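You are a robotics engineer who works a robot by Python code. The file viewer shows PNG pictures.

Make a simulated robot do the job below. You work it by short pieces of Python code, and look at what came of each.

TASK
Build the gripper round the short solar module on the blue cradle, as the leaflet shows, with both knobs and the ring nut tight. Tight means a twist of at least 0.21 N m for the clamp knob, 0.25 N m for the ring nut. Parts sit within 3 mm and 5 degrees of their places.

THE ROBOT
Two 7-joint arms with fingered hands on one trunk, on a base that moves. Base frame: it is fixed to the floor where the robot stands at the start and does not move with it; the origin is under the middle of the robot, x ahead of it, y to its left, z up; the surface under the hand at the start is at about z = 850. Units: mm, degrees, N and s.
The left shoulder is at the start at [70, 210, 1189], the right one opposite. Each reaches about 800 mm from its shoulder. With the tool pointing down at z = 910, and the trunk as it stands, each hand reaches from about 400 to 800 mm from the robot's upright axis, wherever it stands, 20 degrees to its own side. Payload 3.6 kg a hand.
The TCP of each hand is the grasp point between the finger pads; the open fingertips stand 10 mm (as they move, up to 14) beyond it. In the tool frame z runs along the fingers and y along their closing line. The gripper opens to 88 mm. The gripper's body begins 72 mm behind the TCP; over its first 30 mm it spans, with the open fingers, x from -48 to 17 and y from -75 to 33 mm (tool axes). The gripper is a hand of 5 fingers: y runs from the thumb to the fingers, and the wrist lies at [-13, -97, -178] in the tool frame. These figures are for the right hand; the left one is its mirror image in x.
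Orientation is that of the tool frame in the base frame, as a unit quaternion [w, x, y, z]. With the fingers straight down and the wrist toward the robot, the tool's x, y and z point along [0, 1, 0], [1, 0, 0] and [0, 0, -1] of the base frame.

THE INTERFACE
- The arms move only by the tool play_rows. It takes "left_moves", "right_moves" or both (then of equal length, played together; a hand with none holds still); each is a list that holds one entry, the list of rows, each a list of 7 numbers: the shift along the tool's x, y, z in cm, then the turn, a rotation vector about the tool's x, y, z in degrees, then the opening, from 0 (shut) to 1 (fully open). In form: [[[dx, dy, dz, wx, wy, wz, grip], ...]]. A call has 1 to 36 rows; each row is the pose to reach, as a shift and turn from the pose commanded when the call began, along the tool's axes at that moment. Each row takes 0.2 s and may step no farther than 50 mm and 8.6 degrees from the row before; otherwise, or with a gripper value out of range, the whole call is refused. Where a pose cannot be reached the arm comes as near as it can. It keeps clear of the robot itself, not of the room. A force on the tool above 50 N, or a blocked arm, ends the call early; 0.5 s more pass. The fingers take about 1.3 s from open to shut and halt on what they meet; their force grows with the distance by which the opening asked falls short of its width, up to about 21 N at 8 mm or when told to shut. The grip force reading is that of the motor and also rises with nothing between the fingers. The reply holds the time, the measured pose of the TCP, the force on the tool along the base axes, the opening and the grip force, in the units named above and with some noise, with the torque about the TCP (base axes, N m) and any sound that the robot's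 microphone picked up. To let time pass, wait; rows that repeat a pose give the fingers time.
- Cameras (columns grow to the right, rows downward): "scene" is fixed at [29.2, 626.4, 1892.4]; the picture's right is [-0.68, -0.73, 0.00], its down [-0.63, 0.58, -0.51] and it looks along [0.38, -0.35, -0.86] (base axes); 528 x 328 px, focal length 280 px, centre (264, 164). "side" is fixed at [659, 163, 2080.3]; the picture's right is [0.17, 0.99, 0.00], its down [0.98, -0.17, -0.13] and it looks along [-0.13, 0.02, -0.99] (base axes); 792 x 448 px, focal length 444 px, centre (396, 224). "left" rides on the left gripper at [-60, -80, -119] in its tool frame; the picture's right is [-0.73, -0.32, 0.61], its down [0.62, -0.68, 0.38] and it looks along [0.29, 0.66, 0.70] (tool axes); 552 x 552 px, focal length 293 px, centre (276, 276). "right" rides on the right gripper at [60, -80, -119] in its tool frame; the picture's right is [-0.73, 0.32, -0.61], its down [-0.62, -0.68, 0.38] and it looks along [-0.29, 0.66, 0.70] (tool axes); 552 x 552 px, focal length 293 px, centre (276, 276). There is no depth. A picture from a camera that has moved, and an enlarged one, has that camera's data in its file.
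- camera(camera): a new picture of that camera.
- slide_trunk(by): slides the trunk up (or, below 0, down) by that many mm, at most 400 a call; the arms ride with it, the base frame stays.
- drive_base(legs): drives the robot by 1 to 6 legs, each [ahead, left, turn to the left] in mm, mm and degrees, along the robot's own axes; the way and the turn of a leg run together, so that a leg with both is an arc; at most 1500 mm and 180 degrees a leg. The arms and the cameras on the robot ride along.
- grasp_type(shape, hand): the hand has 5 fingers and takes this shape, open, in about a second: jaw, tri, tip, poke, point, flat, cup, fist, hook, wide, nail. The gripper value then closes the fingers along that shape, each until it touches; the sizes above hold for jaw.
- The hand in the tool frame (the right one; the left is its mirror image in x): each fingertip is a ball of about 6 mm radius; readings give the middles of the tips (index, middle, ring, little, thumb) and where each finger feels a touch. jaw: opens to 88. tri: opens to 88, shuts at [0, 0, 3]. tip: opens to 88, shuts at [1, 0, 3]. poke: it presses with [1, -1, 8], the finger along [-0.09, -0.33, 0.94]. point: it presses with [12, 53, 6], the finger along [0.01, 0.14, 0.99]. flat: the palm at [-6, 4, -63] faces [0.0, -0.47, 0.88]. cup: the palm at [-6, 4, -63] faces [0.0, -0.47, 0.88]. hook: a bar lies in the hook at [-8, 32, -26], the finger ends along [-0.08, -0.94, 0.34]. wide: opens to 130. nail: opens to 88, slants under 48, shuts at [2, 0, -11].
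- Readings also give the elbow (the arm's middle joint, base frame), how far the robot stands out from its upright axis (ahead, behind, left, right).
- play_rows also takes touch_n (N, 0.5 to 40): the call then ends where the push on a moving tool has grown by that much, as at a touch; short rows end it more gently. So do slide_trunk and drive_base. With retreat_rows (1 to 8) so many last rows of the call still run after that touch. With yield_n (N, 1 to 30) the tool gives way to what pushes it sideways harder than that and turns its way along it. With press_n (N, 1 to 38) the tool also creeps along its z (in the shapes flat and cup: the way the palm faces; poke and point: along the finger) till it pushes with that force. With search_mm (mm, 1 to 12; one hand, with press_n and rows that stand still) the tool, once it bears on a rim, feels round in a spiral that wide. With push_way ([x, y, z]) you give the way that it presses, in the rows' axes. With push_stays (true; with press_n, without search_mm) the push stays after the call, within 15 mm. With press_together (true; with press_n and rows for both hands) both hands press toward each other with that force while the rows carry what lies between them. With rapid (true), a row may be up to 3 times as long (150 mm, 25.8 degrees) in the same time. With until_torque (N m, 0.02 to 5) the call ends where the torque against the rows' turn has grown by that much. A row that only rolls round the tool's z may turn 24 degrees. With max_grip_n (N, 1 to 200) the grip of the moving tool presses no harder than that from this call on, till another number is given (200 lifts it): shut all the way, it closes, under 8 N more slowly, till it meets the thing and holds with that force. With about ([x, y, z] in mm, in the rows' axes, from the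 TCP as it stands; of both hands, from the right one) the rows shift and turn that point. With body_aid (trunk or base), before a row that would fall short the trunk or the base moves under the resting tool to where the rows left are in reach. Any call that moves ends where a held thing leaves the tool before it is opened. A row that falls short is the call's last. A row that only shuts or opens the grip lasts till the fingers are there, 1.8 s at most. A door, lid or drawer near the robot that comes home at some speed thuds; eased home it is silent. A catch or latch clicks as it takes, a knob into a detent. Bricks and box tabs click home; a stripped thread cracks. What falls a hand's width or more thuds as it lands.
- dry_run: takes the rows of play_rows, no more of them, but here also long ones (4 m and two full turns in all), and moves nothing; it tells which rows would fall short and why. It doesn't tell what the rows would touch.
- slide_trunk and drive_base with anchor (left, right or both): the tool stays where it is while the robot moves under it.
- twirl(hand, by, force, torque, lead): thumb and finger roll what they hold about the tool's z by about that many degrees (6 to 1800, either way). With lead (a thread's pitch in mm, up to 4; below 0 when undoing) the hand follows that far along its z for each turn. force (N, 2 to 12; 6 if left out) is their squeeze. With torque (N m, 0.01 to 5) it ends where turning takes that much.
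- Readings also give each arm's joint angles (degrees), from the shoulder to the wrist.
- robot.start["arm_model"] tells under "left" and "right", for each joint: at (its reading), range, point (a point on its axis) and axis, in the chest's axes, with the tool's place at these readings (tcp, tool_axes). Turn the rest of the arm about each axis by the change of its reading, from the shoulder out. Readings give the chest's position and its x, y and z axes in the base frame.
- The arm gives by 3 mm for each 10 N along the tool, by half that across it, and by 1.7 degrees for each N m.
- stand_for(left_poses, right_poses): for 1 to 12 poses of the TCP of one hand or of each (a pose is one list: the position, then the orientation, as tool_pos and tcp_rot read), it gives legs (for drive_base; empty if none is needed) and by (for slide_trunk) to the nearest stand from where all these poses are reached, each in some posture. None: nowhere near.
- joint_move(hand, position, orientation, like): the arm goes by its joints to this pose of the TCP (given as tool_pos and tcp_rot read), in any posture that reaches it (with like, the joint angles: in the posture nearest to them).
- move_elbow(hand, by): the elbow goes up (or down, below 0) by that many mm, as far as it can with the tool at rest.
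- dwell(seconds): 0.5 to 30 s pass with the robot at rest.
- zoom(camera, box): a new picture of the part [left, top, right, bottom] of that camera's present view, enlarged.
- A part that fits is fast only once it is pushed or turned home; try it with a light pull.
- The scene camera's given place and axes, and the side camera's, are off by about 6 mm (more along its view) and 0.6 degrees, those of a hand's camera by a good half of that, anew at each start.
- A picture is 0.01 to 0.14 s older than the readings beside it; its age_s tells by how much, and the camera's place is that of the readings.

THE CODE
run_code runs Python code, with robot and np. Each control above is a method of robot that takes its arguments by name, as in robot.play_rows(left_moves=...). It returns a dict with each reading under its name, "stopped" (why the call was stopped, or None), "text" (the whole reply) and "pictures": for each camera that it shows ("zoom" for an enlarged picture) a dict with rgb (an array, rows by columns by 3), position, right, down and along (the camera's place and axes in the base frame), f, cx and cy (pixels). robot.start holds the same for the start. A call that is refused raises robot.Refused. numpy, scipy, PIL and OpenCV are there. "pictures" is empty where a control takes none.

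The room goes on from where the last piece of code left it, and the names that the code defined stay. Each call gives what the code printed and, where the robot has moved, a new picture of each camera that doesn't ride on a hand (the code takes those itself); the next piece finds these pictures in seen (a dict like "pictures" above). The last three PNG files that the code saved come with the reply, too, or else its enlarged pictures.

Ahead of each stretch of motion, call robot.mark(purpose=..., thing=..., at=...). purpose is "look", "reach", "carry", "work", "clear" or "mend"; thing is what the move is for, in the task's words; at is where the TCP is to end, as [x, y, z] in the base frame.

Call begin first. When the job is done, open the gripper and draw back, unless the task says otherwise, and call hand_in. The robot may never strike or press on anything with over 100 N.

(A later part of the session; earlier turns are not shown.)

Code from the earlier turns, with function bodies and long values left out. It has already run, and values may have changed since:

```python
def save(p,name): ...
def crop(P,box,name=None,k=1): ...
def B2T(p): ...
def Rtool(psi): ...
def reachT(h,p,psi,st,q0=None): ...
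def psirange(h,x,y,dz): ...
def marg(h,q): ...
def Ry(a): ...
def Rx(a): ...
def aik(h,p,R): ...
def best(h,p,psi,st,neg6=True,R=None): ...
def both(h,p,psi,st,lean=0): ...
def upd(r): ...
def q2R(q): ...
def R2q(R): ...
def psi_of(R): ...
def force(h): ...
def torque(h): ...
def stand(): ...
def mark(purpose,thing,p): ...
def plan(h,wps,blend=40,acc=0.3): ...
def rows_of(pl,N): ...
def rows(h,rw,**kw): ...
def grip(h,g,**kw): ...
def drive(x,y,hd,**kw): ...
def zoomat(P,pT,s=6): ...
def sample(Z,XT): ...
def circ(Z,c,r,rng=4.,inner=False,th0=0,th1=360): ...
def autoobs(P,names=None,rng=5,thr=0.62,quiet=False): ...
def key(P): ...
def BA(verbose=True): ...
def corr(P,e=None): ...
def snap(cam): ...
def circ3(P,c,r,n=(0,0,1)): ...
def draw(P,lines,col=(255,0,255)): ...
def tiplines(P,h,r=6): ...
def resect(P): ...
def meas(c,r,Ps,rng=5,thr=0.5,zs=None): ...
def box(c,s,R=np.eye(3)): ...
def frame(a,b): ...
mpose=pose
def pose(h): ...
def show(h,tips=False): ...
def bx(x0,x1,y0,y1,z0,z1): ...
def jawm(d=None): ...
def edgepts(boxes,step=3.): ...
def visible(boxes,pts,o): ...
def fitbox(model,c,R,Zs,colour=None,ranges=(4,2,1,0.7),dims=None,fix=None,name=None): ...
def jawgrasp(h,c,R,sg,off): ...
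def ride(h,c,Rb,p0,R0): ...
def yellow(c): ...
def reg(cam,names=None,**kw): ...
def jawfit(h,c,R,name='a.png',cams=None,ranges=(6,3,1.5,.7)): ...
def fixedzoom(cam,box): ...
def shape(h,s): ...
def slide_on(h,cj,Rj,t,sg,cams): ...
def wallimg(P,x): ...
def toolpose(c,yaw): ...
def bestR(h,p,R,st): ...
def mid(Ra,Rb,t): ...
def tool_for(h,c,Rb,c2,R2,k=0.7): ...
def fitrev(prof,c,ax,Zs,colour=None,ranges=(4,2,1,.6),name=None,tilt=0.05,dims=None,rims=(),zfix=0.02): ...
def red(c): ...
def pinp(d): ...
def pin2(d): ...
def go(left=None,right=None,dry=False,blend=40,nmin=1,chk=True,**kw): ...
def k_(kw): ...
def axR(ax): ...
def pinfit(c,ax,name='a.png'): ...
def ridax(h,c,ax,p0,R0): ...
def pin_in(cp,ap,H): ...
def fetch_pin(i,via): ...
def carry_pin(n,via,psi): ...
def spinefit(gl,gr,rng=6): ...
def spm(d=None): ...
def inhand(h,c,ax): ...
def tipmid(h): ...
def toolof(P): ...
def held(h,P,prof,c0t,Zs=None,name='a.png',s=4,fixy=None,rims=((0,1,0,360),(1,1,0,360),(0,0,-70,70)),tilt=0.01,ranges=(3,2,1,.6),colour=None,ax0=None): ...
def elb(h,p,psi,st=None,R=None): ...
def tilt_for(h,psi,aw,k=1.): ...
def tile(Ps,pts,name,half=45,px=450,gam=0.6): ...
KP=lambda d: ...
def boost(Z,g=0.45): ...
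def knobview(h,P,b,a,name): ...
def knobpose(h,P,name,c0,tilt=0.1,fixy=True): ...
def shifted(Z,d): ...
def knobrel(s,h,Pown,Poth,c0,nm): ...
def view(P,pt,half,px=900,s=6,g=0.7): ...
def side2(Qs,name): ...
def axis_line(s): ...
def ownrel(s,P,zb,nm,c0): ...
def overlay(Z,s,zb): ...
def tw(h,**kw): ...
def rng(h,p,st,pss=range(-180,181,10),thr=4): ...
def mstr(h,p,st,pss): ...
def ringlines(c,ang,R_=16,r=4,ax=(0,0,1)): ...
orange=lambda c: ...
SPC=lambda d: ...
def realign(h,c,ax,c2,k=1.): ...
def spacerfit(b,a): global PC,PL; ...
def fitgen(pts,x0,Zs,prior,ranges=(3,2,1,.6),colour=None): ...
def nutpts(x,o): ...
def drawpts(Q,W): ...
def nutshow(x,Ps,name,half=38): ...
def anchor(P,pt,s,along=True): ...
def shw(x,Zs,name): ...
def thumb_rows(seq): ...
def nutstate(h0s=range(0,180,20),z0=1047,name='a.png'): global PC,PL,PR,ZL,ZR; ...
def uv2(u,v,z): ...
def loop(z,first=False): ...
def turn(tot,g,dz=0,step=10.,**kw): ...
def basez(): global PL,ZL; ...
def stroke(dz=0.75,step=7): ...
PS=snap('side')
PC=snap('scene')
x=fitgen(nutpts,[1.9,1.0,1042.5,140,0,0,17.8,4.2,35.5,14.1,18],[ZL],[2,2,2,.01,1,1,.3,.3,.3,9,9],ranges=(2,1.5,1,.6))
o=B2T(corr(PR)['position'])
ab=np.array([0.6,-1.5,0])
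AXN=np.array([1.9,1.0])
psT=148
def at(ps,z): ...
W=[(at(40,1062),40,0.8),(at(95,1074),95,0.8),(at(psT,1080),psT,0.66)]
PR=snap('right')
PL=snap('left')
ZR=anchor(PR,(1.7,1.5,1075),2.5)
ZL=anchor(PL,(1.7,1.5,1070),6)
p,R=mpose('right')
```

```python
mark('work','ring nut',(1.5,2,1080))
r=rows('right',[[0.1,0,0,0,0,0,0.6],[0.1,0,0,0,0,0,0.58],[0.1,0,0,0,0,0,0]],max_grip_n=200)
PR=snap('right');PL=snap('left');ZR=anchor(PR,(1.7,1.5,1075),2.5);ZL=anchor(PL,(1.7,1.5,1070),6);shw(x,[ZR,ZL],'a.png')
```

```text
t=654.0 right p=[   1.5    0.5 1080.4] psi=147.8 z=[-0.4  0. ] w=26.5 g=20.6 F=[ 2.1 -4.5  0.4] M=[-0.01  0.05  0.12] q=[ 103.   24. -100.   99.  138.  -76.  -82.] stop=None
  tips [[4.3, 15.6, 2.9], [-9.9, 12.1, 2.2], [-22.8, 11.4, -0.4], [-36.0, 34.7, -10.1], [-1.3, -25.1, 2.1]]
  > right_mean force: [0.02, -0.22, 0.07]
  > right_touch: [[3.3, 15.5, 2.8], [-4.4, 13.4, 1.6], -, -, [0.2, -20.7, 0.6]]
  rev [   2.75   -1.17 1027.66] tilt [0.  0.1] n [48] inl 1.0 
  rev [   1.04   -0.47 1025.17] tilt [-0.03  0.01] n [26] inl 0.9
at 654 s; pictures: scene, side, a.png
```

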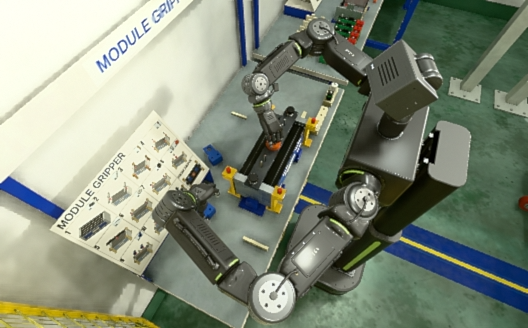

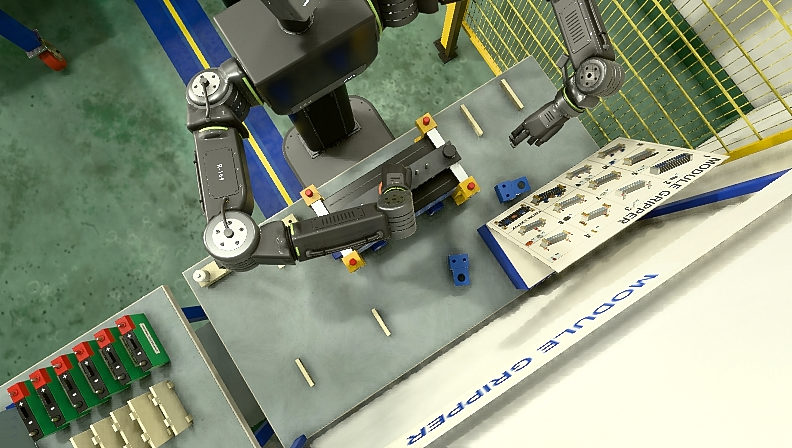

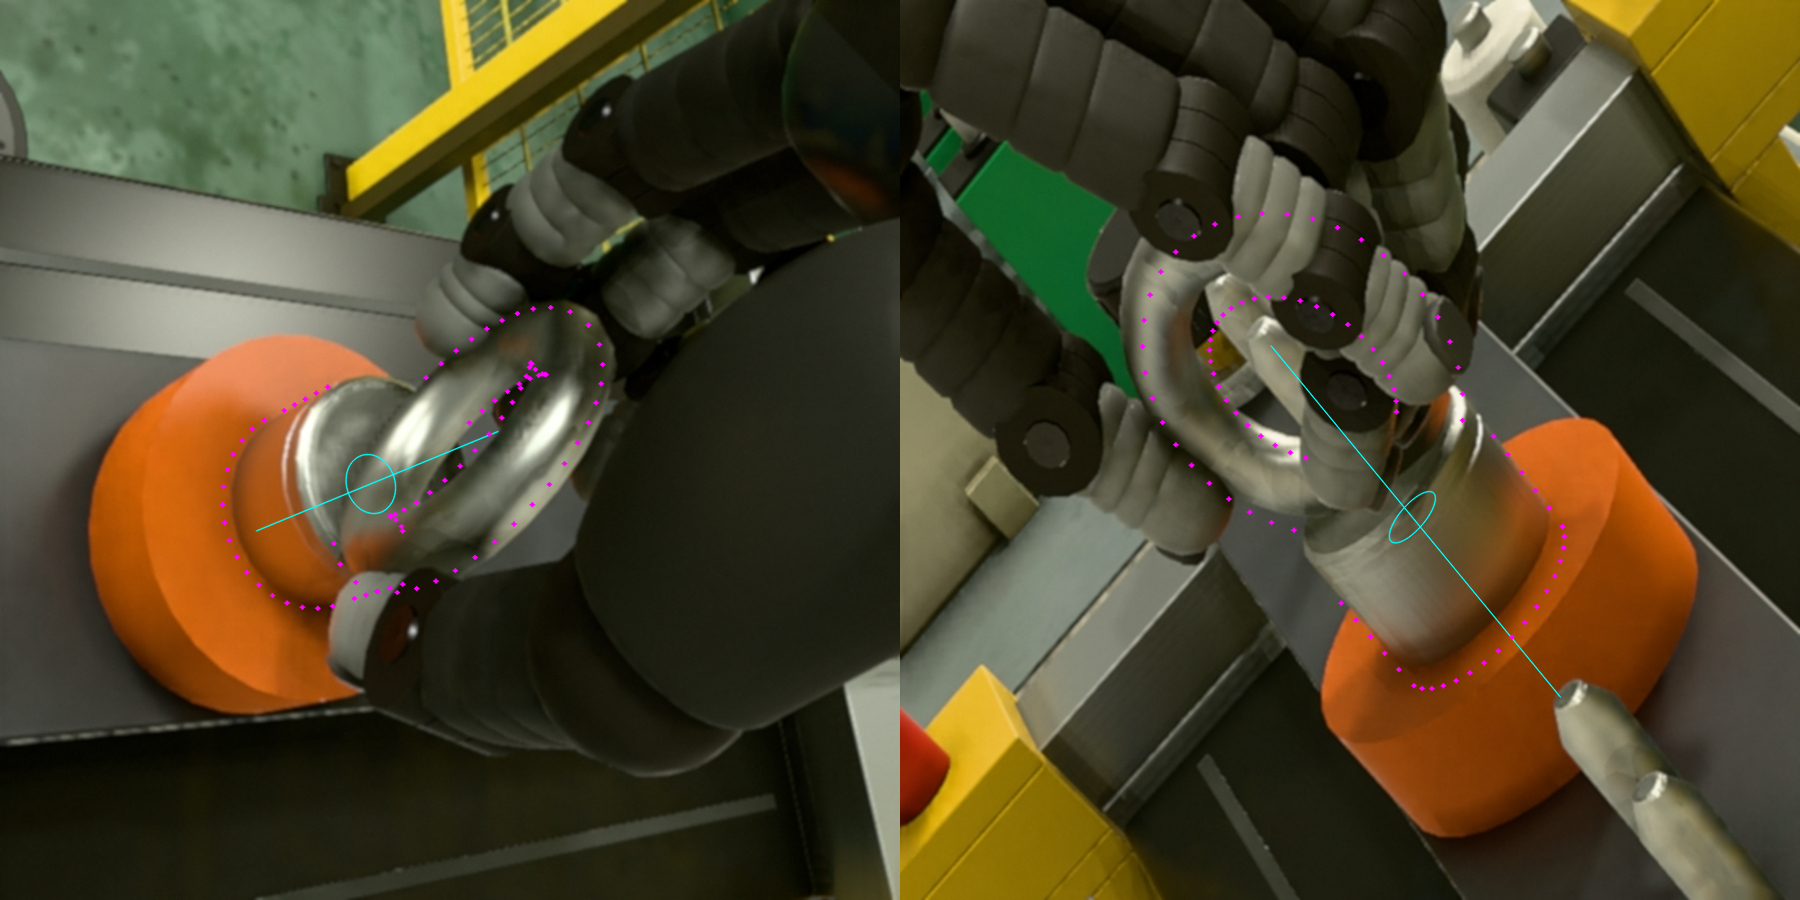

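```python
r=rows('right',[[0,0,0,0,0,1.2*i,0] for i in range(1,21)],about=[0.5,-1.0,0],until_torque=0.23,touch_n=12)
PR=snap('right');PL=snap('left');ZR=anchor(PR,(1.7,1.5,1075),2.5);ZL=anchor(PL,(1.7,1.5,1070),6);shw(x,[ZR,ZL],'a.png')
```

```text
t=661.9 right p=[   4.6   -6.8 1077.7] psi=125.1 z=[0.1 0.8] w=11.8 g=21.0 F=[  2.6 -12.2  -0.8] M=[ 0.2  -0.13  0.29] q=[ 106.   32. -103.  108.  134.  -60.  -63.] stop=stopped in row 20 (right hand): the torque grew by the amount asked; the commanded pose is now the measured one
  tips [[5.4, -1.0, -2.3], [-9.4, 4.0, 0.3], [-23.3, 5.6, 0.1], [-34.8, 20.8, -9.8], [-8.6, -14.9, -0.5]]
  > right_touch: [[4.3, 14.7, -17.4], -, -, -, [-6.3, -13.9, -2.1]]
  > stopped in row 20 (right hand): the torque grew by the amount asked; the commanded pose is now the measured one
  rev [   1.45   -0.12 1029.01] tilt [-0.02  0.12] n [51] inl 0.96 
  rev [   1.95    2.44 1029.37] tilt [-0.02 -0.05] n [49] inl 1.0
at 662 s; pictures: scene, side, a.png
```

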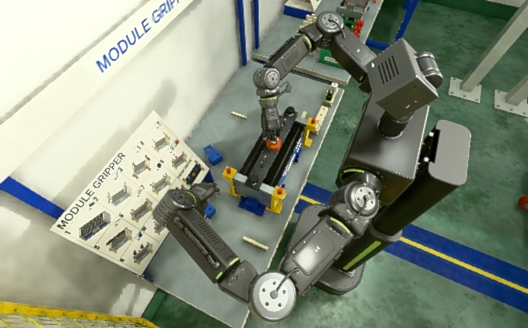

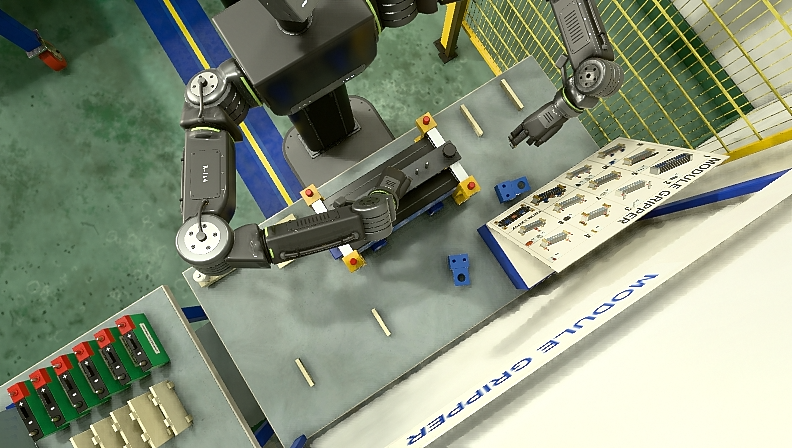

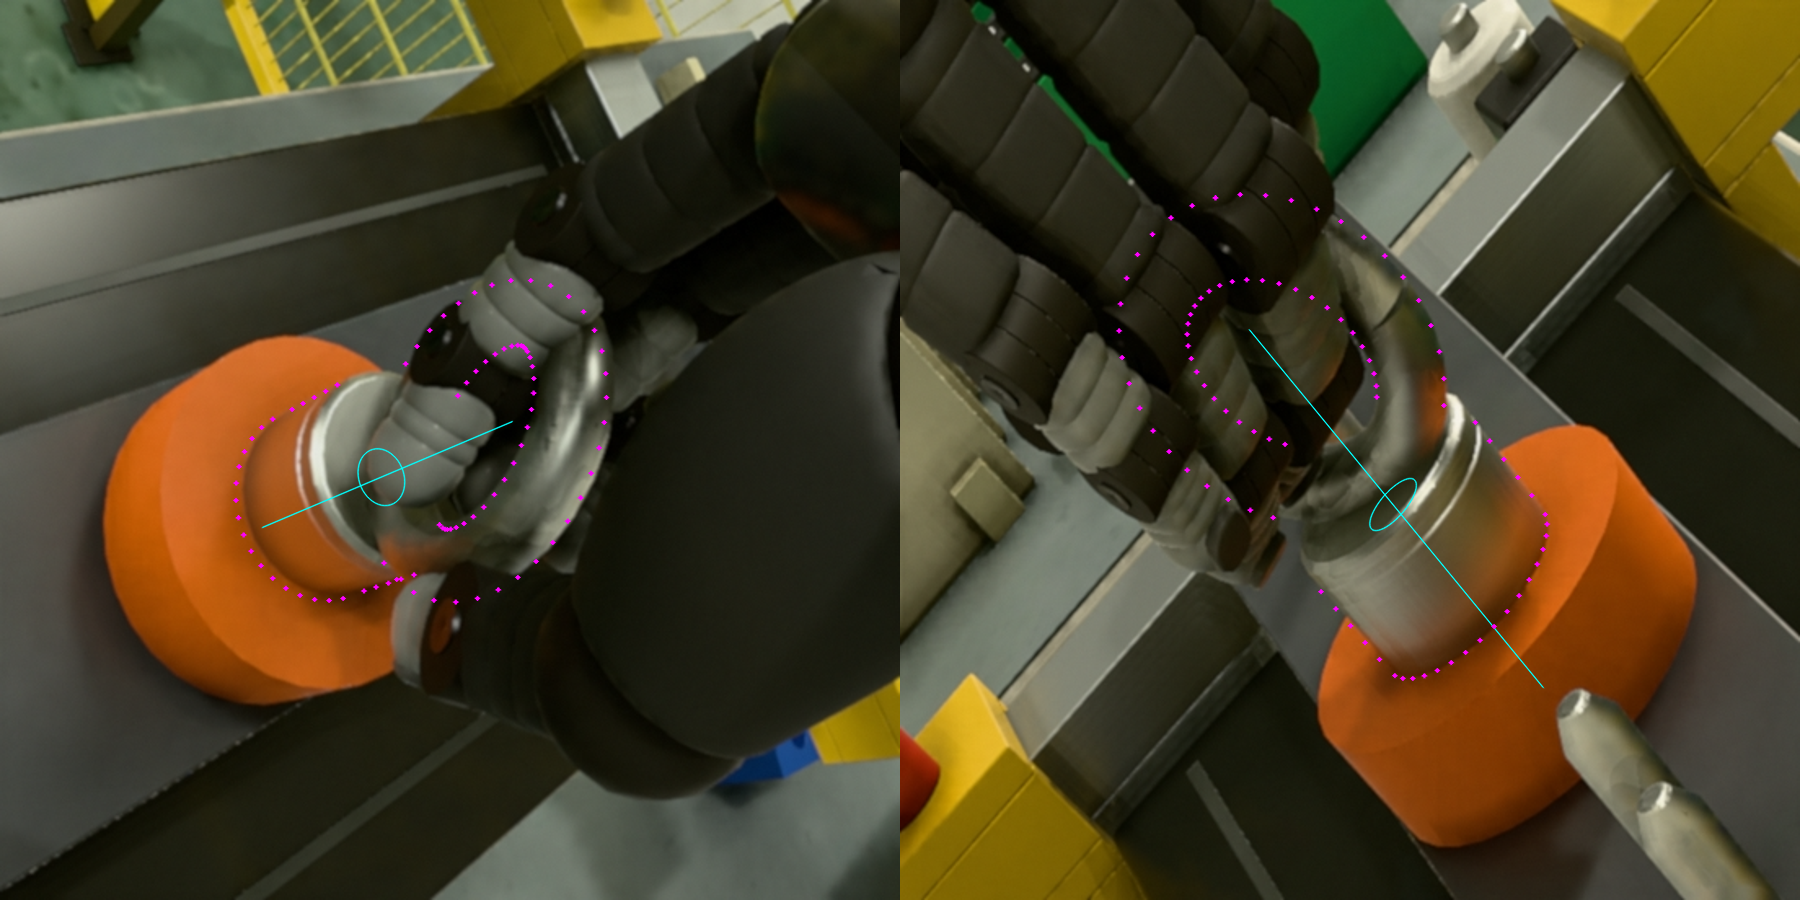

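```python
for h0 in(125,132,141):
    x2=fitgen(nutpts,[1.7,1.0,1042.5,h0,0,0,16.7,4.25,36.6,14.1,18],[ZR],[.3,.3,.3,.01,1,1,9,9,9,9,9],ranges=(2,1.5,1,.6))
out=[]
for h0 in(141,131):
    xx=x.copy();xx[3]=h0;xx[:3]+=[0.6,-0.4,0.5];Q=crop(ZR,(100,130,420,450),None,900/320);out.append(drawpts(boost(Q,0.7),nutpts(xx,B2T(corr(Q)['position']))[0]))
side2(out,'a.png')
PC=snap('scene');save(view(PC,(1.7,1.5,1075),45),'b.png')
```

```text
gen [   1.4     2.55 1042.03  122.97   -0.      0.12   16.69    4.24   36.6    14.1    18.  ] n [84] inl 0.82
  gen [   1.45    1.64 1043.64  136.13   -0.02    0.11   16.7     4.26   36.6    14.1    18.  ] n [83] inl 0.93
  gen [   1.25    1.58 1043.61  139.55   -0.     -0.22   16.7     4.28   36.6    14.09   18.  ] n [86] inl 0.85
at 662 s; pictures: a.png, b.png
```

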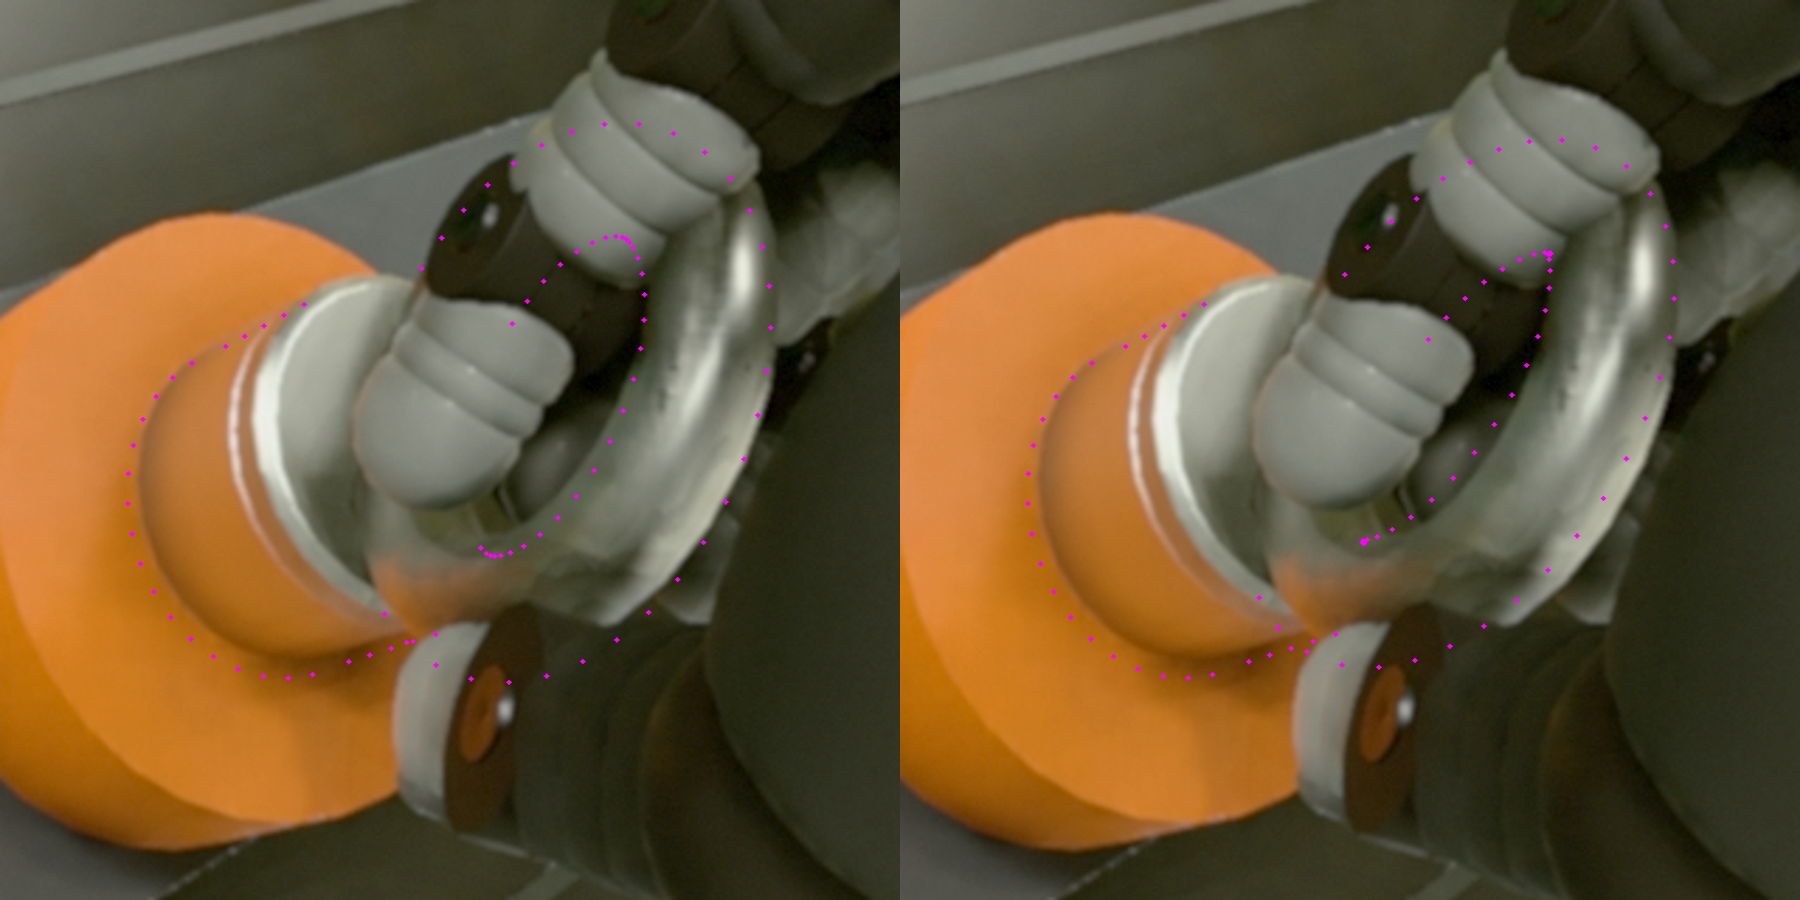

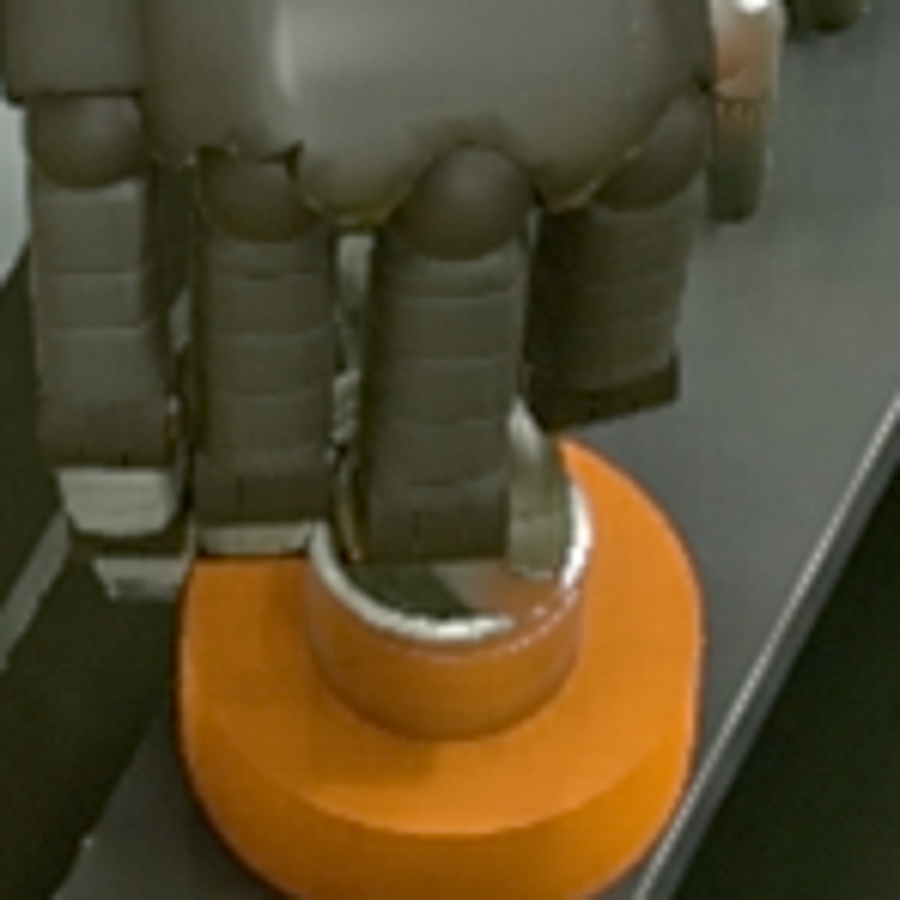

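```python
p,R=mpose('right');a_=R.T@(np.array([*AXN,p[2]])-p);print(a_)
r=rows('right',[[0,0,0,0,0,0.8*i,0] for i in range(1,15)],about=[float(a_[0]),float(a_[1]),0],until_torque=0.09,touch_n=10)
def axtorque(h):
    p,R=mpose(h);return torque(h)[2]+np.cross((p-[*AXN,p[2]])/1000,force(h))[2]
print('about the nut axis',axtorque('right'))
```

```text
[-2.28  7.95  0.11]
t=664.7 right p=[  -1.5   -3.1 1080.4] psi=117.6 z=[0.3 0.9] w=0.0 g=20.6 F=[-1.6 -0.7  4.4] M=[ 0.05 -0.12 -0.15] q=[ 107.   34. -104.  112.  132.  -55.  -55.] stop=stopped in row 11 (right hand): the force on the tool changed by as much as was asked; the commanded pose now lies on the row's line, as far along as the tool got
  tips [[5.4, -2.8, 1.7], [-8.8, -0.2, 2.1], [-24.2, 0.6, -0.3], [-36.1, 18.5, -9.9], [-3.1, -5.0, 0.1]]
  > right_touch: [[2.4, 6.6, -18.0], [-6.1, -2.2, 5.5], -, -, [-6.3, -11.0, -14.6]]
  > stopped in row 11 (right hand): the force on the tool changed by as much as was asked; the commanded pose now lies on the row's line, as far along as the tool got
about the nut axis -0.15414202053804477
at 665 s; pictures: scene, side
```

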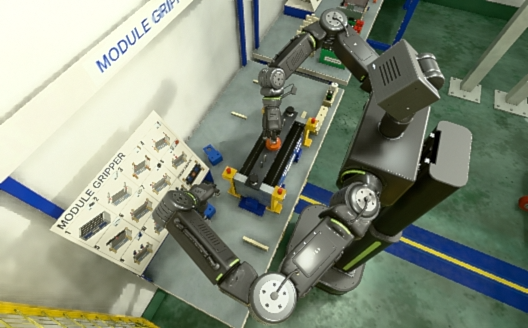

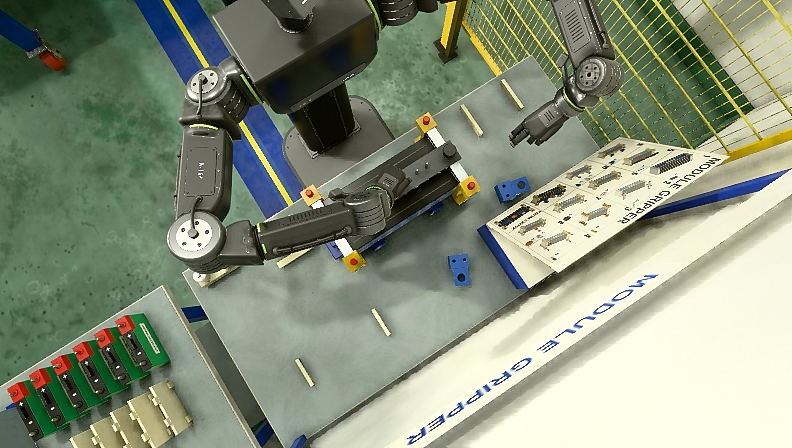

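```python
mark('mend','ring nut',(-1,-3,1080))
grip('right',0.72)
PR=snap('right');PL=snap('left');ZR=anchor(PR,(1.7,1.5,1075),2.5);ZL=anchor(PL,(1.7,1.5,1070),6)
x2=fitgen(nutpts,[1.7,1.0,1042.5,138,0,0,16.7,4.25,36.6,14.1,18],[ZR,ZL],[.3,.3,.3,.01,1,1,9,9,9,9,9],ranges=(2,1.5,1,.6));shw(x2,[ZR,ZL],'a.png');print(pose('right')[0])
```

```text
t=667.0 right p=[  -0.9   -3.  1080.5] psi=117.4 z=[0.3 0.9] w=63.8 g=0.0 F=[ 0.1  0.3 -0.2] M=[-0.02  0.01 -0.01] q=[ 108.   34. -104.  112.  132.  -54.  -54.] stop=None
  tips [[5.1, 38.3, 3.1], [-9.7, 38.1, 2.8], [-22.4, 38.1, 0.2], [-36.4, 39.6, -12.4], [-0.6, -39.0, 2.8]]
  > right_mean force: [-0.27, -3.03, 1.07]
  rev [   2.12   -0.8  1028.56] tilt [0.04 0.05] n [39] inl 0.98 
  rev [   2.84    2.67 1028.17] tilt [-0.09 -0.07] n [50] inl 1.0 
  gen [   1.36    2.04 1042.82  138.48   -0.07    0.13   16.71    4.27   36.61   14.09   18.  ] n [86, 74] inl 0.92
[  -0.5    -4.   1078.08]
at 667 s; pictures: scene, side, a.png
```

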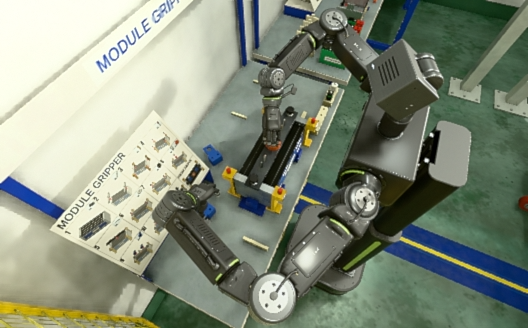

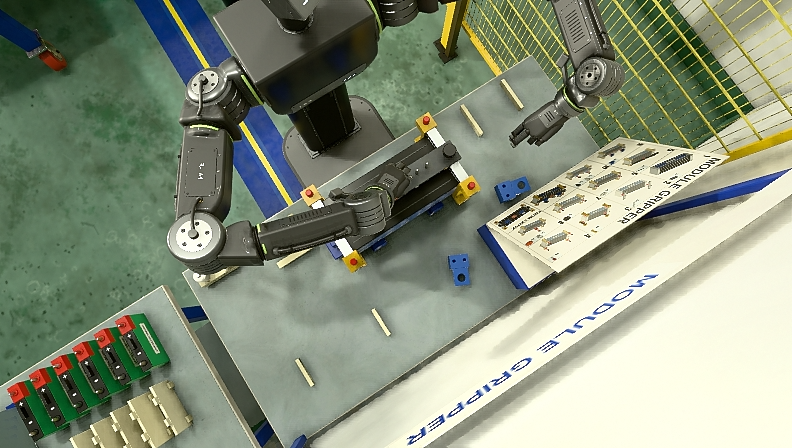

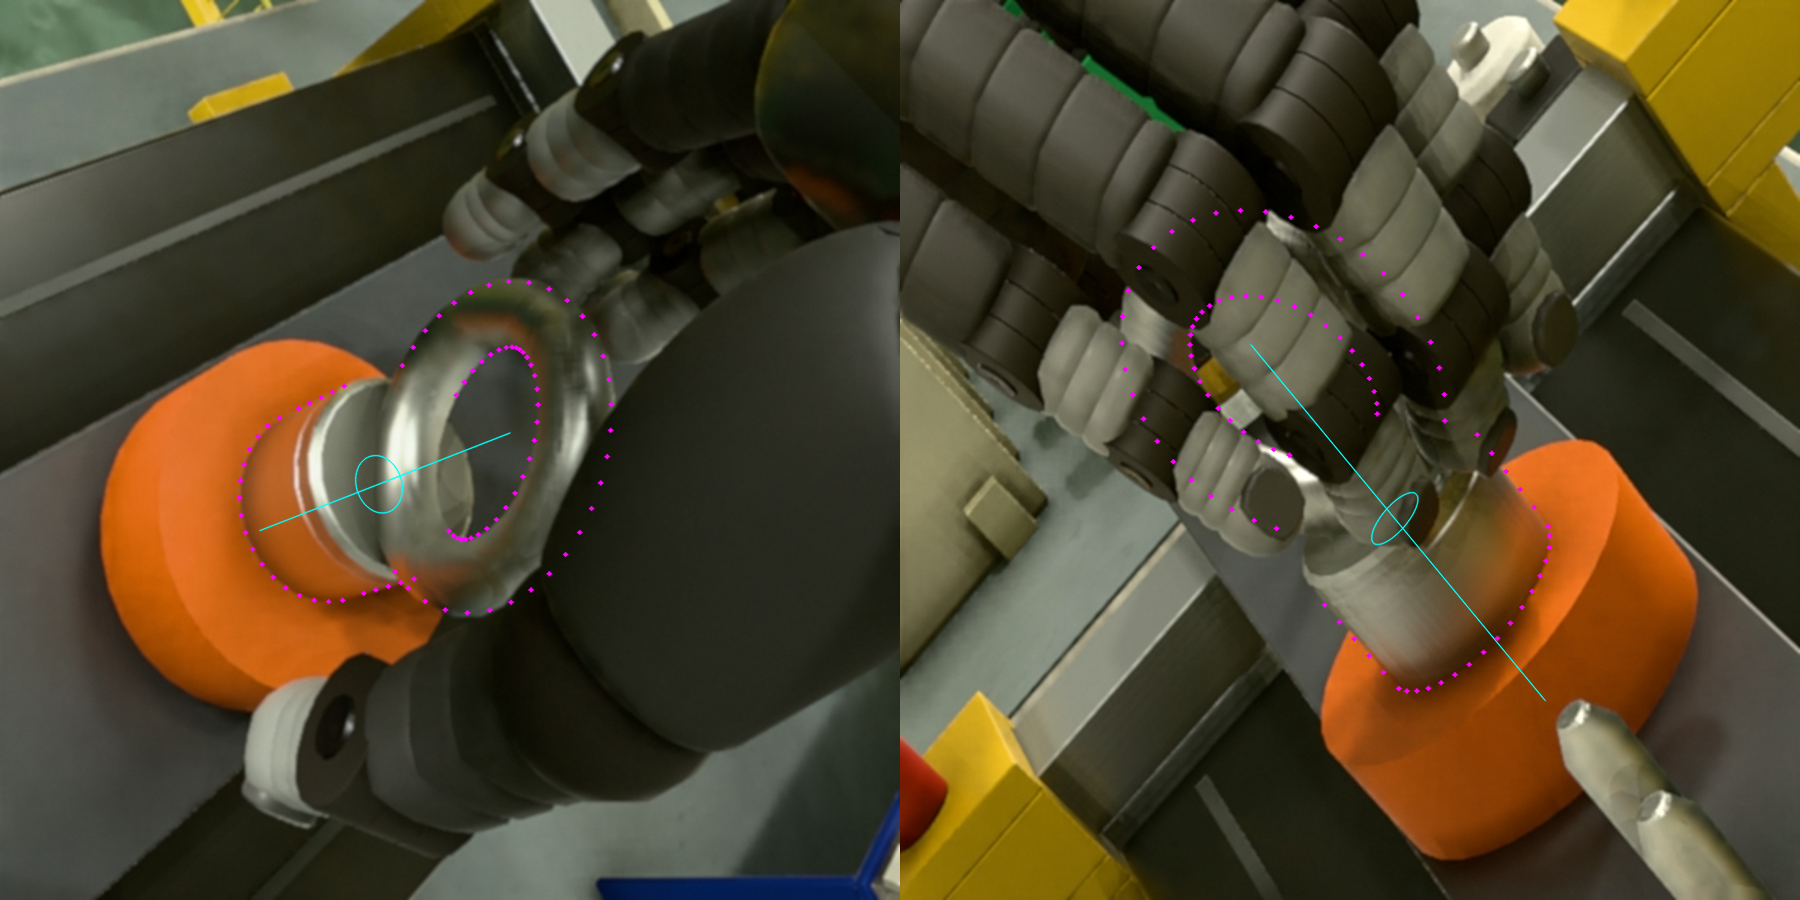

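```python
AXN=np.array([1.7,1.3]);ab=np.array([-11.5,-0.7,0]);psK=8.5
W=[(np.array([*AXN,1080])-Rtool(65)@[-6,-0.5,0],65,0.74),(at(psK,1080),psK,0.6)]
go(right=W,blend=60);show('right',True)
PR=snap('right');PL=snap('left');ZR=anchor(PR,(1.7,1.5,1075),2.2);ZL=anchor(PL,(1.7,1.5,1070),6)
for nm,(p,R) in(('meas',mpose('right')),('cam',toolof(PR))): print(nm,'axis in tool',R.T@(np.array([*AXN,1079.1])-p))
shw(x2,[ZR,ZL],'a.png')
```

```text
t=671.1 right p=[   0.4   12.  1080.5] psi=8.4 z=[-0.1  0.1] w=53.5 g=0.0 F=[ 0.3  0.1 -0.9] M=[-0.01 -0.02  0.01] q=[ 132.   14. -117.  133.   73.  -64.  115.] stop=None
t=671.1 right p=[   0.4   12.  1080.5] psi=8.4 z=[-0.1  0.1] w=53.5 g=0.0 F=[ 0.3  0.1 -0.9] M=[-0.01 -0.02  0.01] q=[ 132.   14. -117.  133.   73.  -64.  115.] stop=None
  tips [[5.1, 33.2, 3.2], [-9.0, 32.7, 3.5], [-23.4, 33.2, -0.2], [-35.3, 35.3, -10.1], [1.0, -32.5, 3.3]]
  rev [   0.93    1.06 1029.23] tilt [ 0.1  -0.06] n [34] inl 1.0 
  rev [   2.82    2.32 1028.16] tilt [-0.09 -0.15] n [50] inl 1.0 
meas axis in tool [-10.78  -0.28   1.38]
cam axis in tool [-12.11   0.36   2.49]
at 671 s; pictures: scene, side, a.png
```

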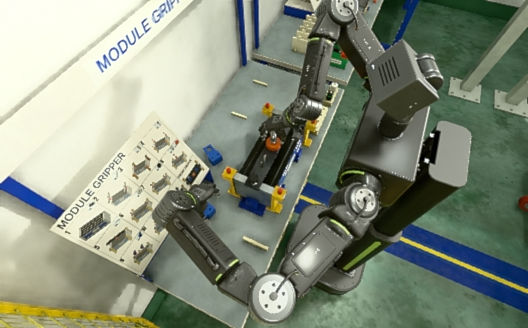

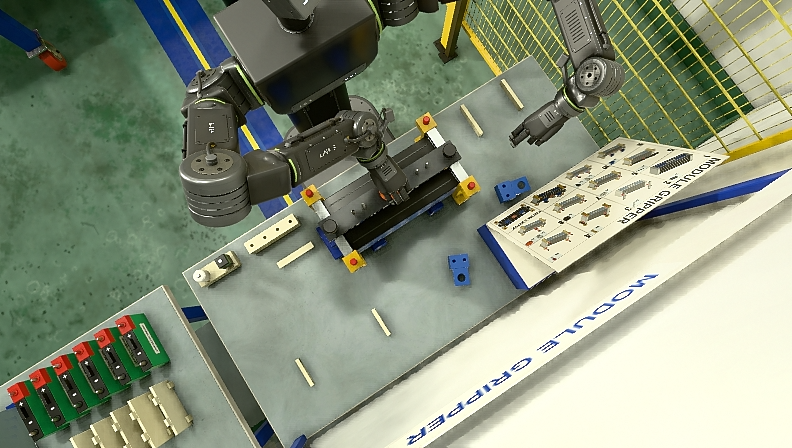

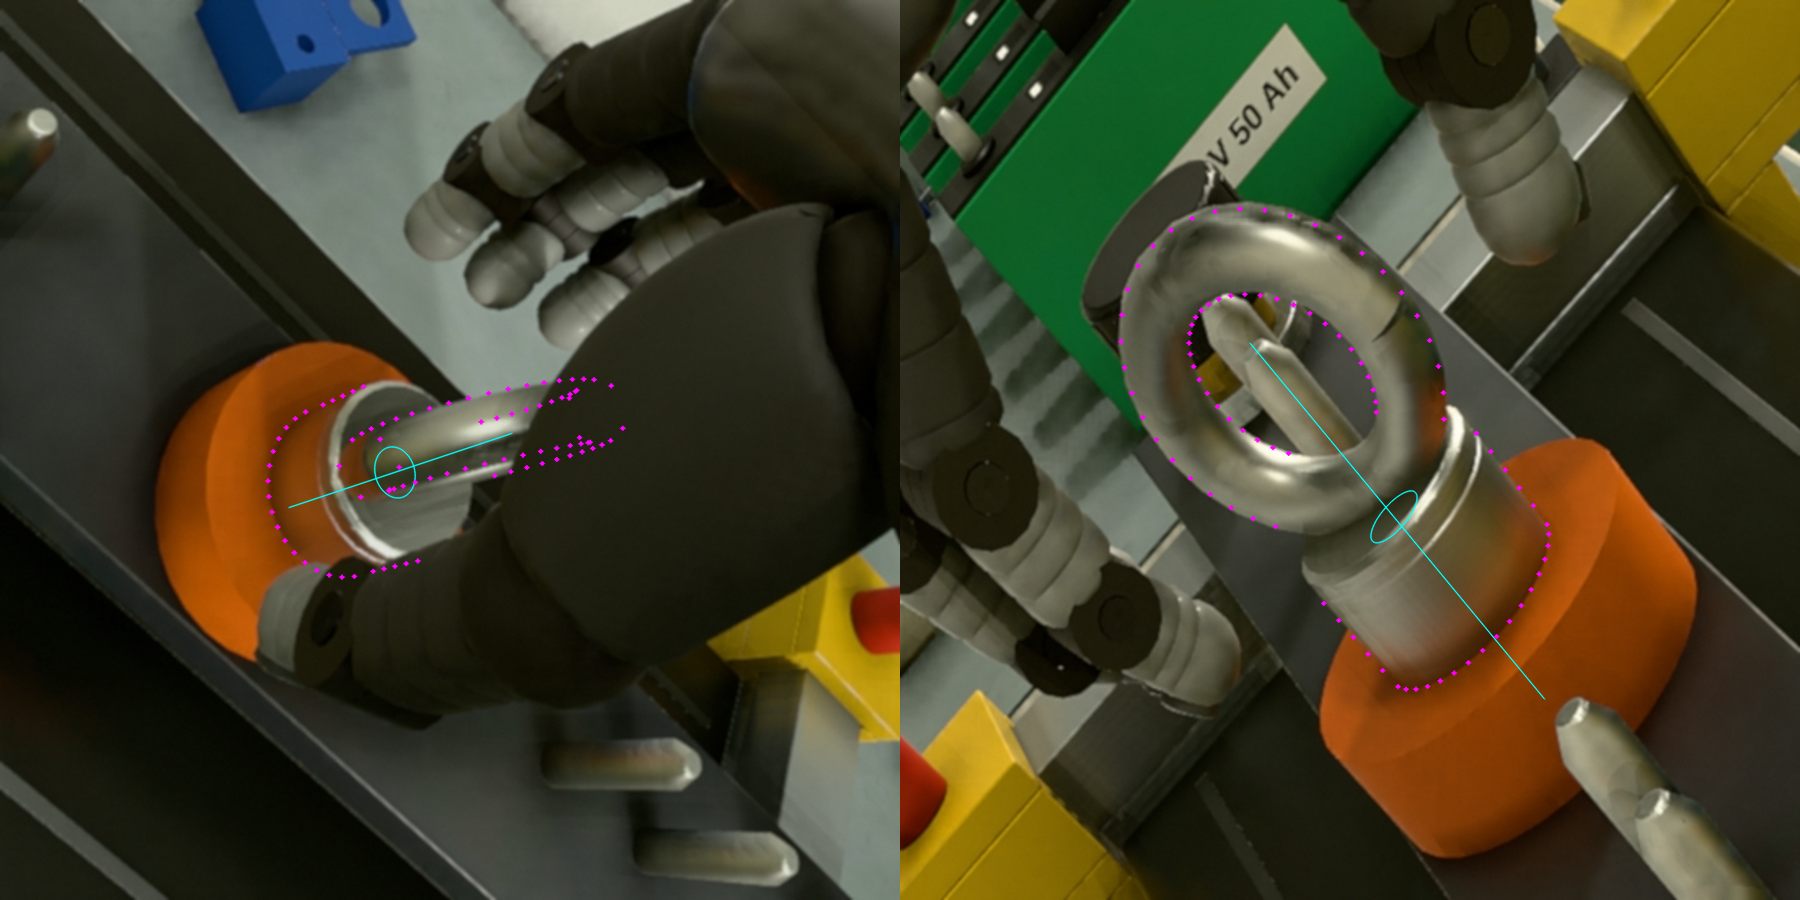

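```python
mark('work','ring nut',(0.4,12,1080))
grip('right',0.2,max_grip_n=14)
print('about the nut axis',axtorque('right'))
PR=snap('right');PL=snap('left');ZR=anchor(PR,(1.7,1.5,1075),2.2);ZL=anchor(PL,(1.7,1.5,1070),6);shw(x2,[ZR,ZL],'a.png')
```

```text
t=672.7 right p=[  -2.   13. 1080.] psi=8.7 z=[-0.1 -0.1] w=18.0 g=5.4 F=[-6.6 -0.2  0.7] M=[ 0.01 -0.02  0.07] q=[ 132.   14. -117.  133.   73.  -64.  115.] stop=None
  tips [[4.2, 5.4, 0.8], [-8.9, 10.4, 1.0], [-24.7, 20.8, 0.1], [-35.5, 12.3, -9.7], [0.2, -16.0, 2.6]]
  > right_mean force: [-1.84, -1.1, 0.15]
  > right_touch: [-, -, [-23.4, 16.8, -0.3], -, [-0.2, -12.6, 1.2]]
about the nut axis 0.14843618608211856
  rev [   1.57    0.48 1029.08] tilt [ 0.19 -0.  ] n [47] inl 0.98 
  rev [   2.15    6.1  1024.48] tilt [0.03 0.08] n [25] inl 0.93
at 673 s; pictures: scene, side, a.png
```

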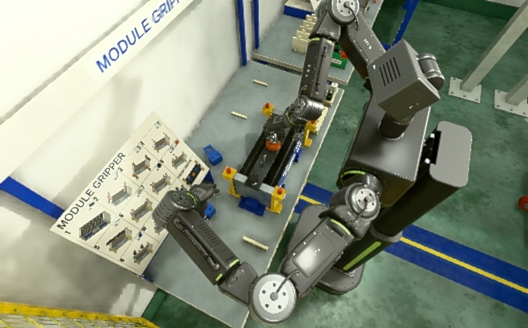

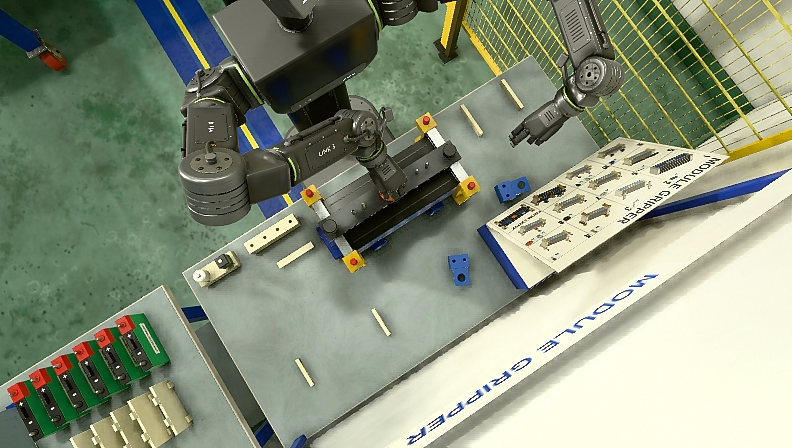

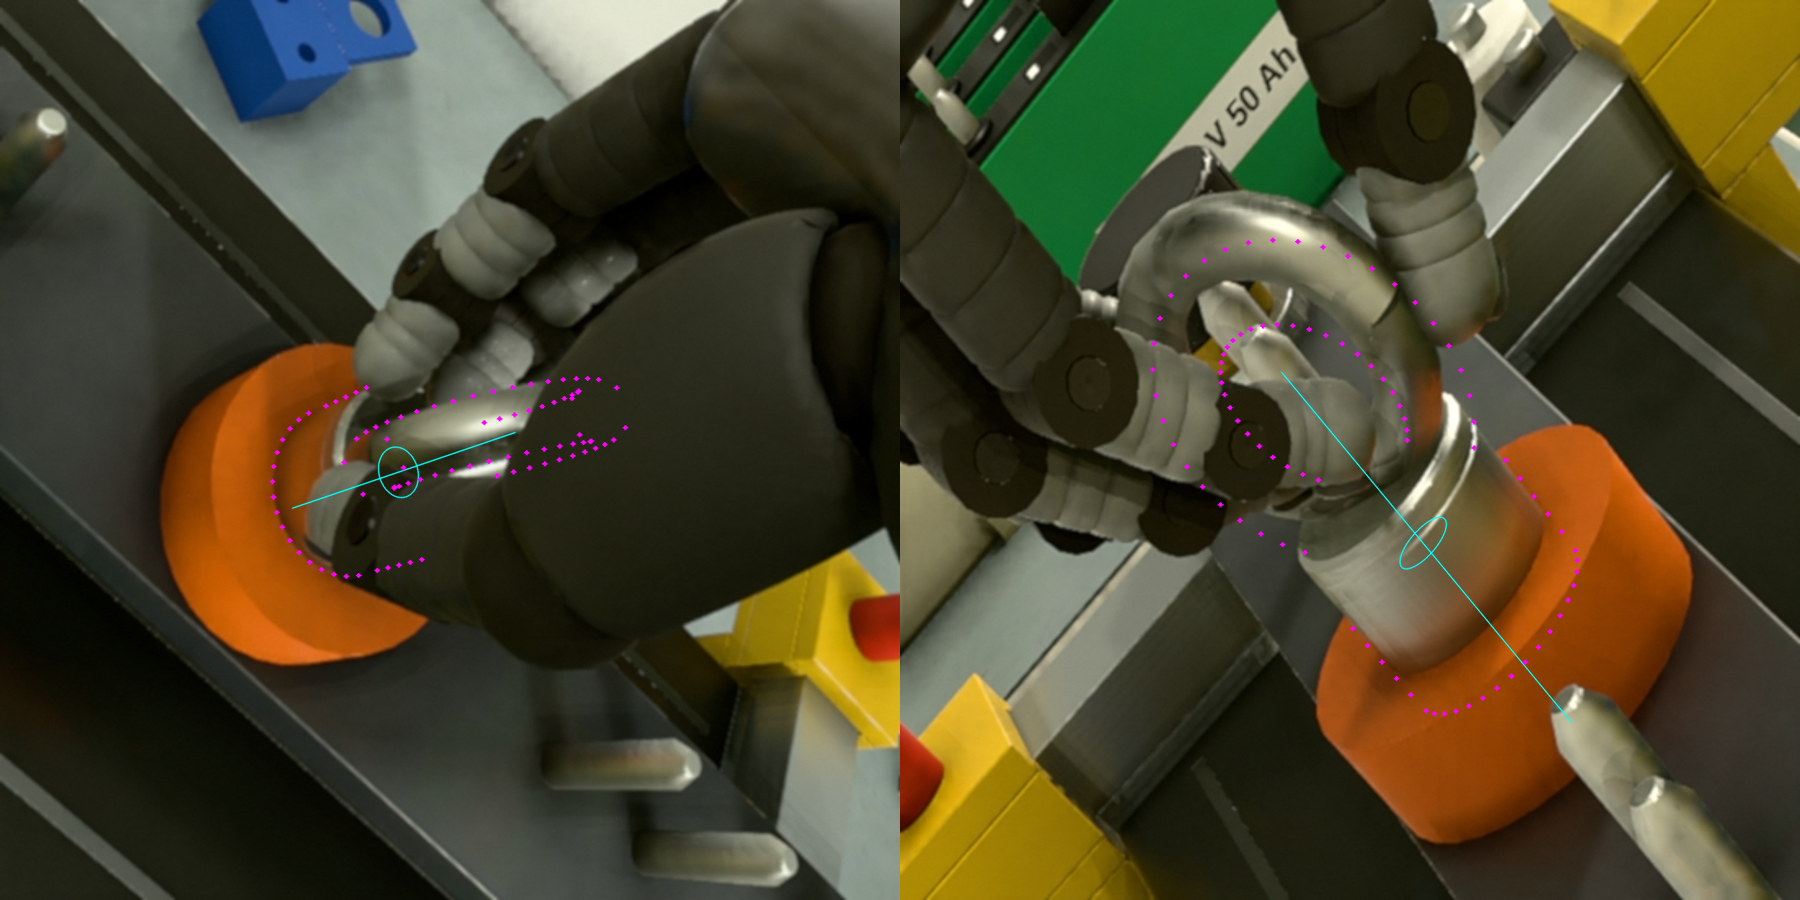

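```python
mark('mend','ring nut',(4,5,1080))
grip('right',0.62)
ab=np.array([-4.5,-0.9,0]);psK=-17.5
go(right=[(at(psK,1081.3),psK,0.58)])
PR=snap('right');PL=snap('left');ZR=anchor(PR,(1.7,1.5,1075),2.2);ZL=anchor(PL,(1.7,1.5,1070),6)
for nm,(p,R) in(('cmd',pose('right')),('meas',mpose('right')),('cam',toolof(PR))): print(nm,'axis in tool',R.T@(np.array([*AXN,1079.1])-p))
x2=fitgen(nutpts,[1.7,1.0,1042.5,138,0,0,16.7,4.25,36.6,14.1,18],[ZR,ZL],[.3,.3,.3,.01,1,1,9,9,9,9,9],ranges=(2,1.5,1,.6));shw(x2,[ZR,ZL],'a.png')
```

```text
t=674.7 right p=[   0.    11.8 1078.7] psi=8.7 z=[-0.2 -0.1] w=55.4 g=0.0 F=[-1.4  0.2  0. ] M=[ 0.02 -0.01 -0.03] q=[ 132.   14. -117.  134.   73.  -64.  115.] stop=None
  tips [[5.3, 33.0, 3.5], [-9.2, 34.5, 2.7], [-23.1, 34.4, 0.8], [-35.0, 32.5, -9.9], [0.9, -33.7, 2.5]]
  > right_mean force: [-1.21, -0.31, 0.27]
t=676.7 right p=[   4.5    5.5 1081. ] psi=-17.5 z=[-0.4  0.1] w=50.6 g=0.0 F=[1.5 0.8 0.5] M=[-0.   -0.03  0.02] q=[ 136.    5. -118.  127.   88.  -71.  133.] stop=None
  rev [   1.95    0.66 1027.58] tilt [ 0.08 -0.09] n [39] inl 1.0 
  rev [   2.68    1.53 1027.82] tilt [-0.01 -0.12] n [49] inl 1.0 
cmd axis in tool [-4.71 -1.29  1.86]
meas axis in tool [-4.84 -1.39  1.92]
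cam axis in tool [-4.71 -0.99  3.  ]
  gen [   1.24    2.07 1042.96  140.04   -0.06    0.18   16.7     4.32   36.61   14.09   18.  ] n [89, 89] inl 0.96
at 677 s; pictures: scene, side, a.png
```

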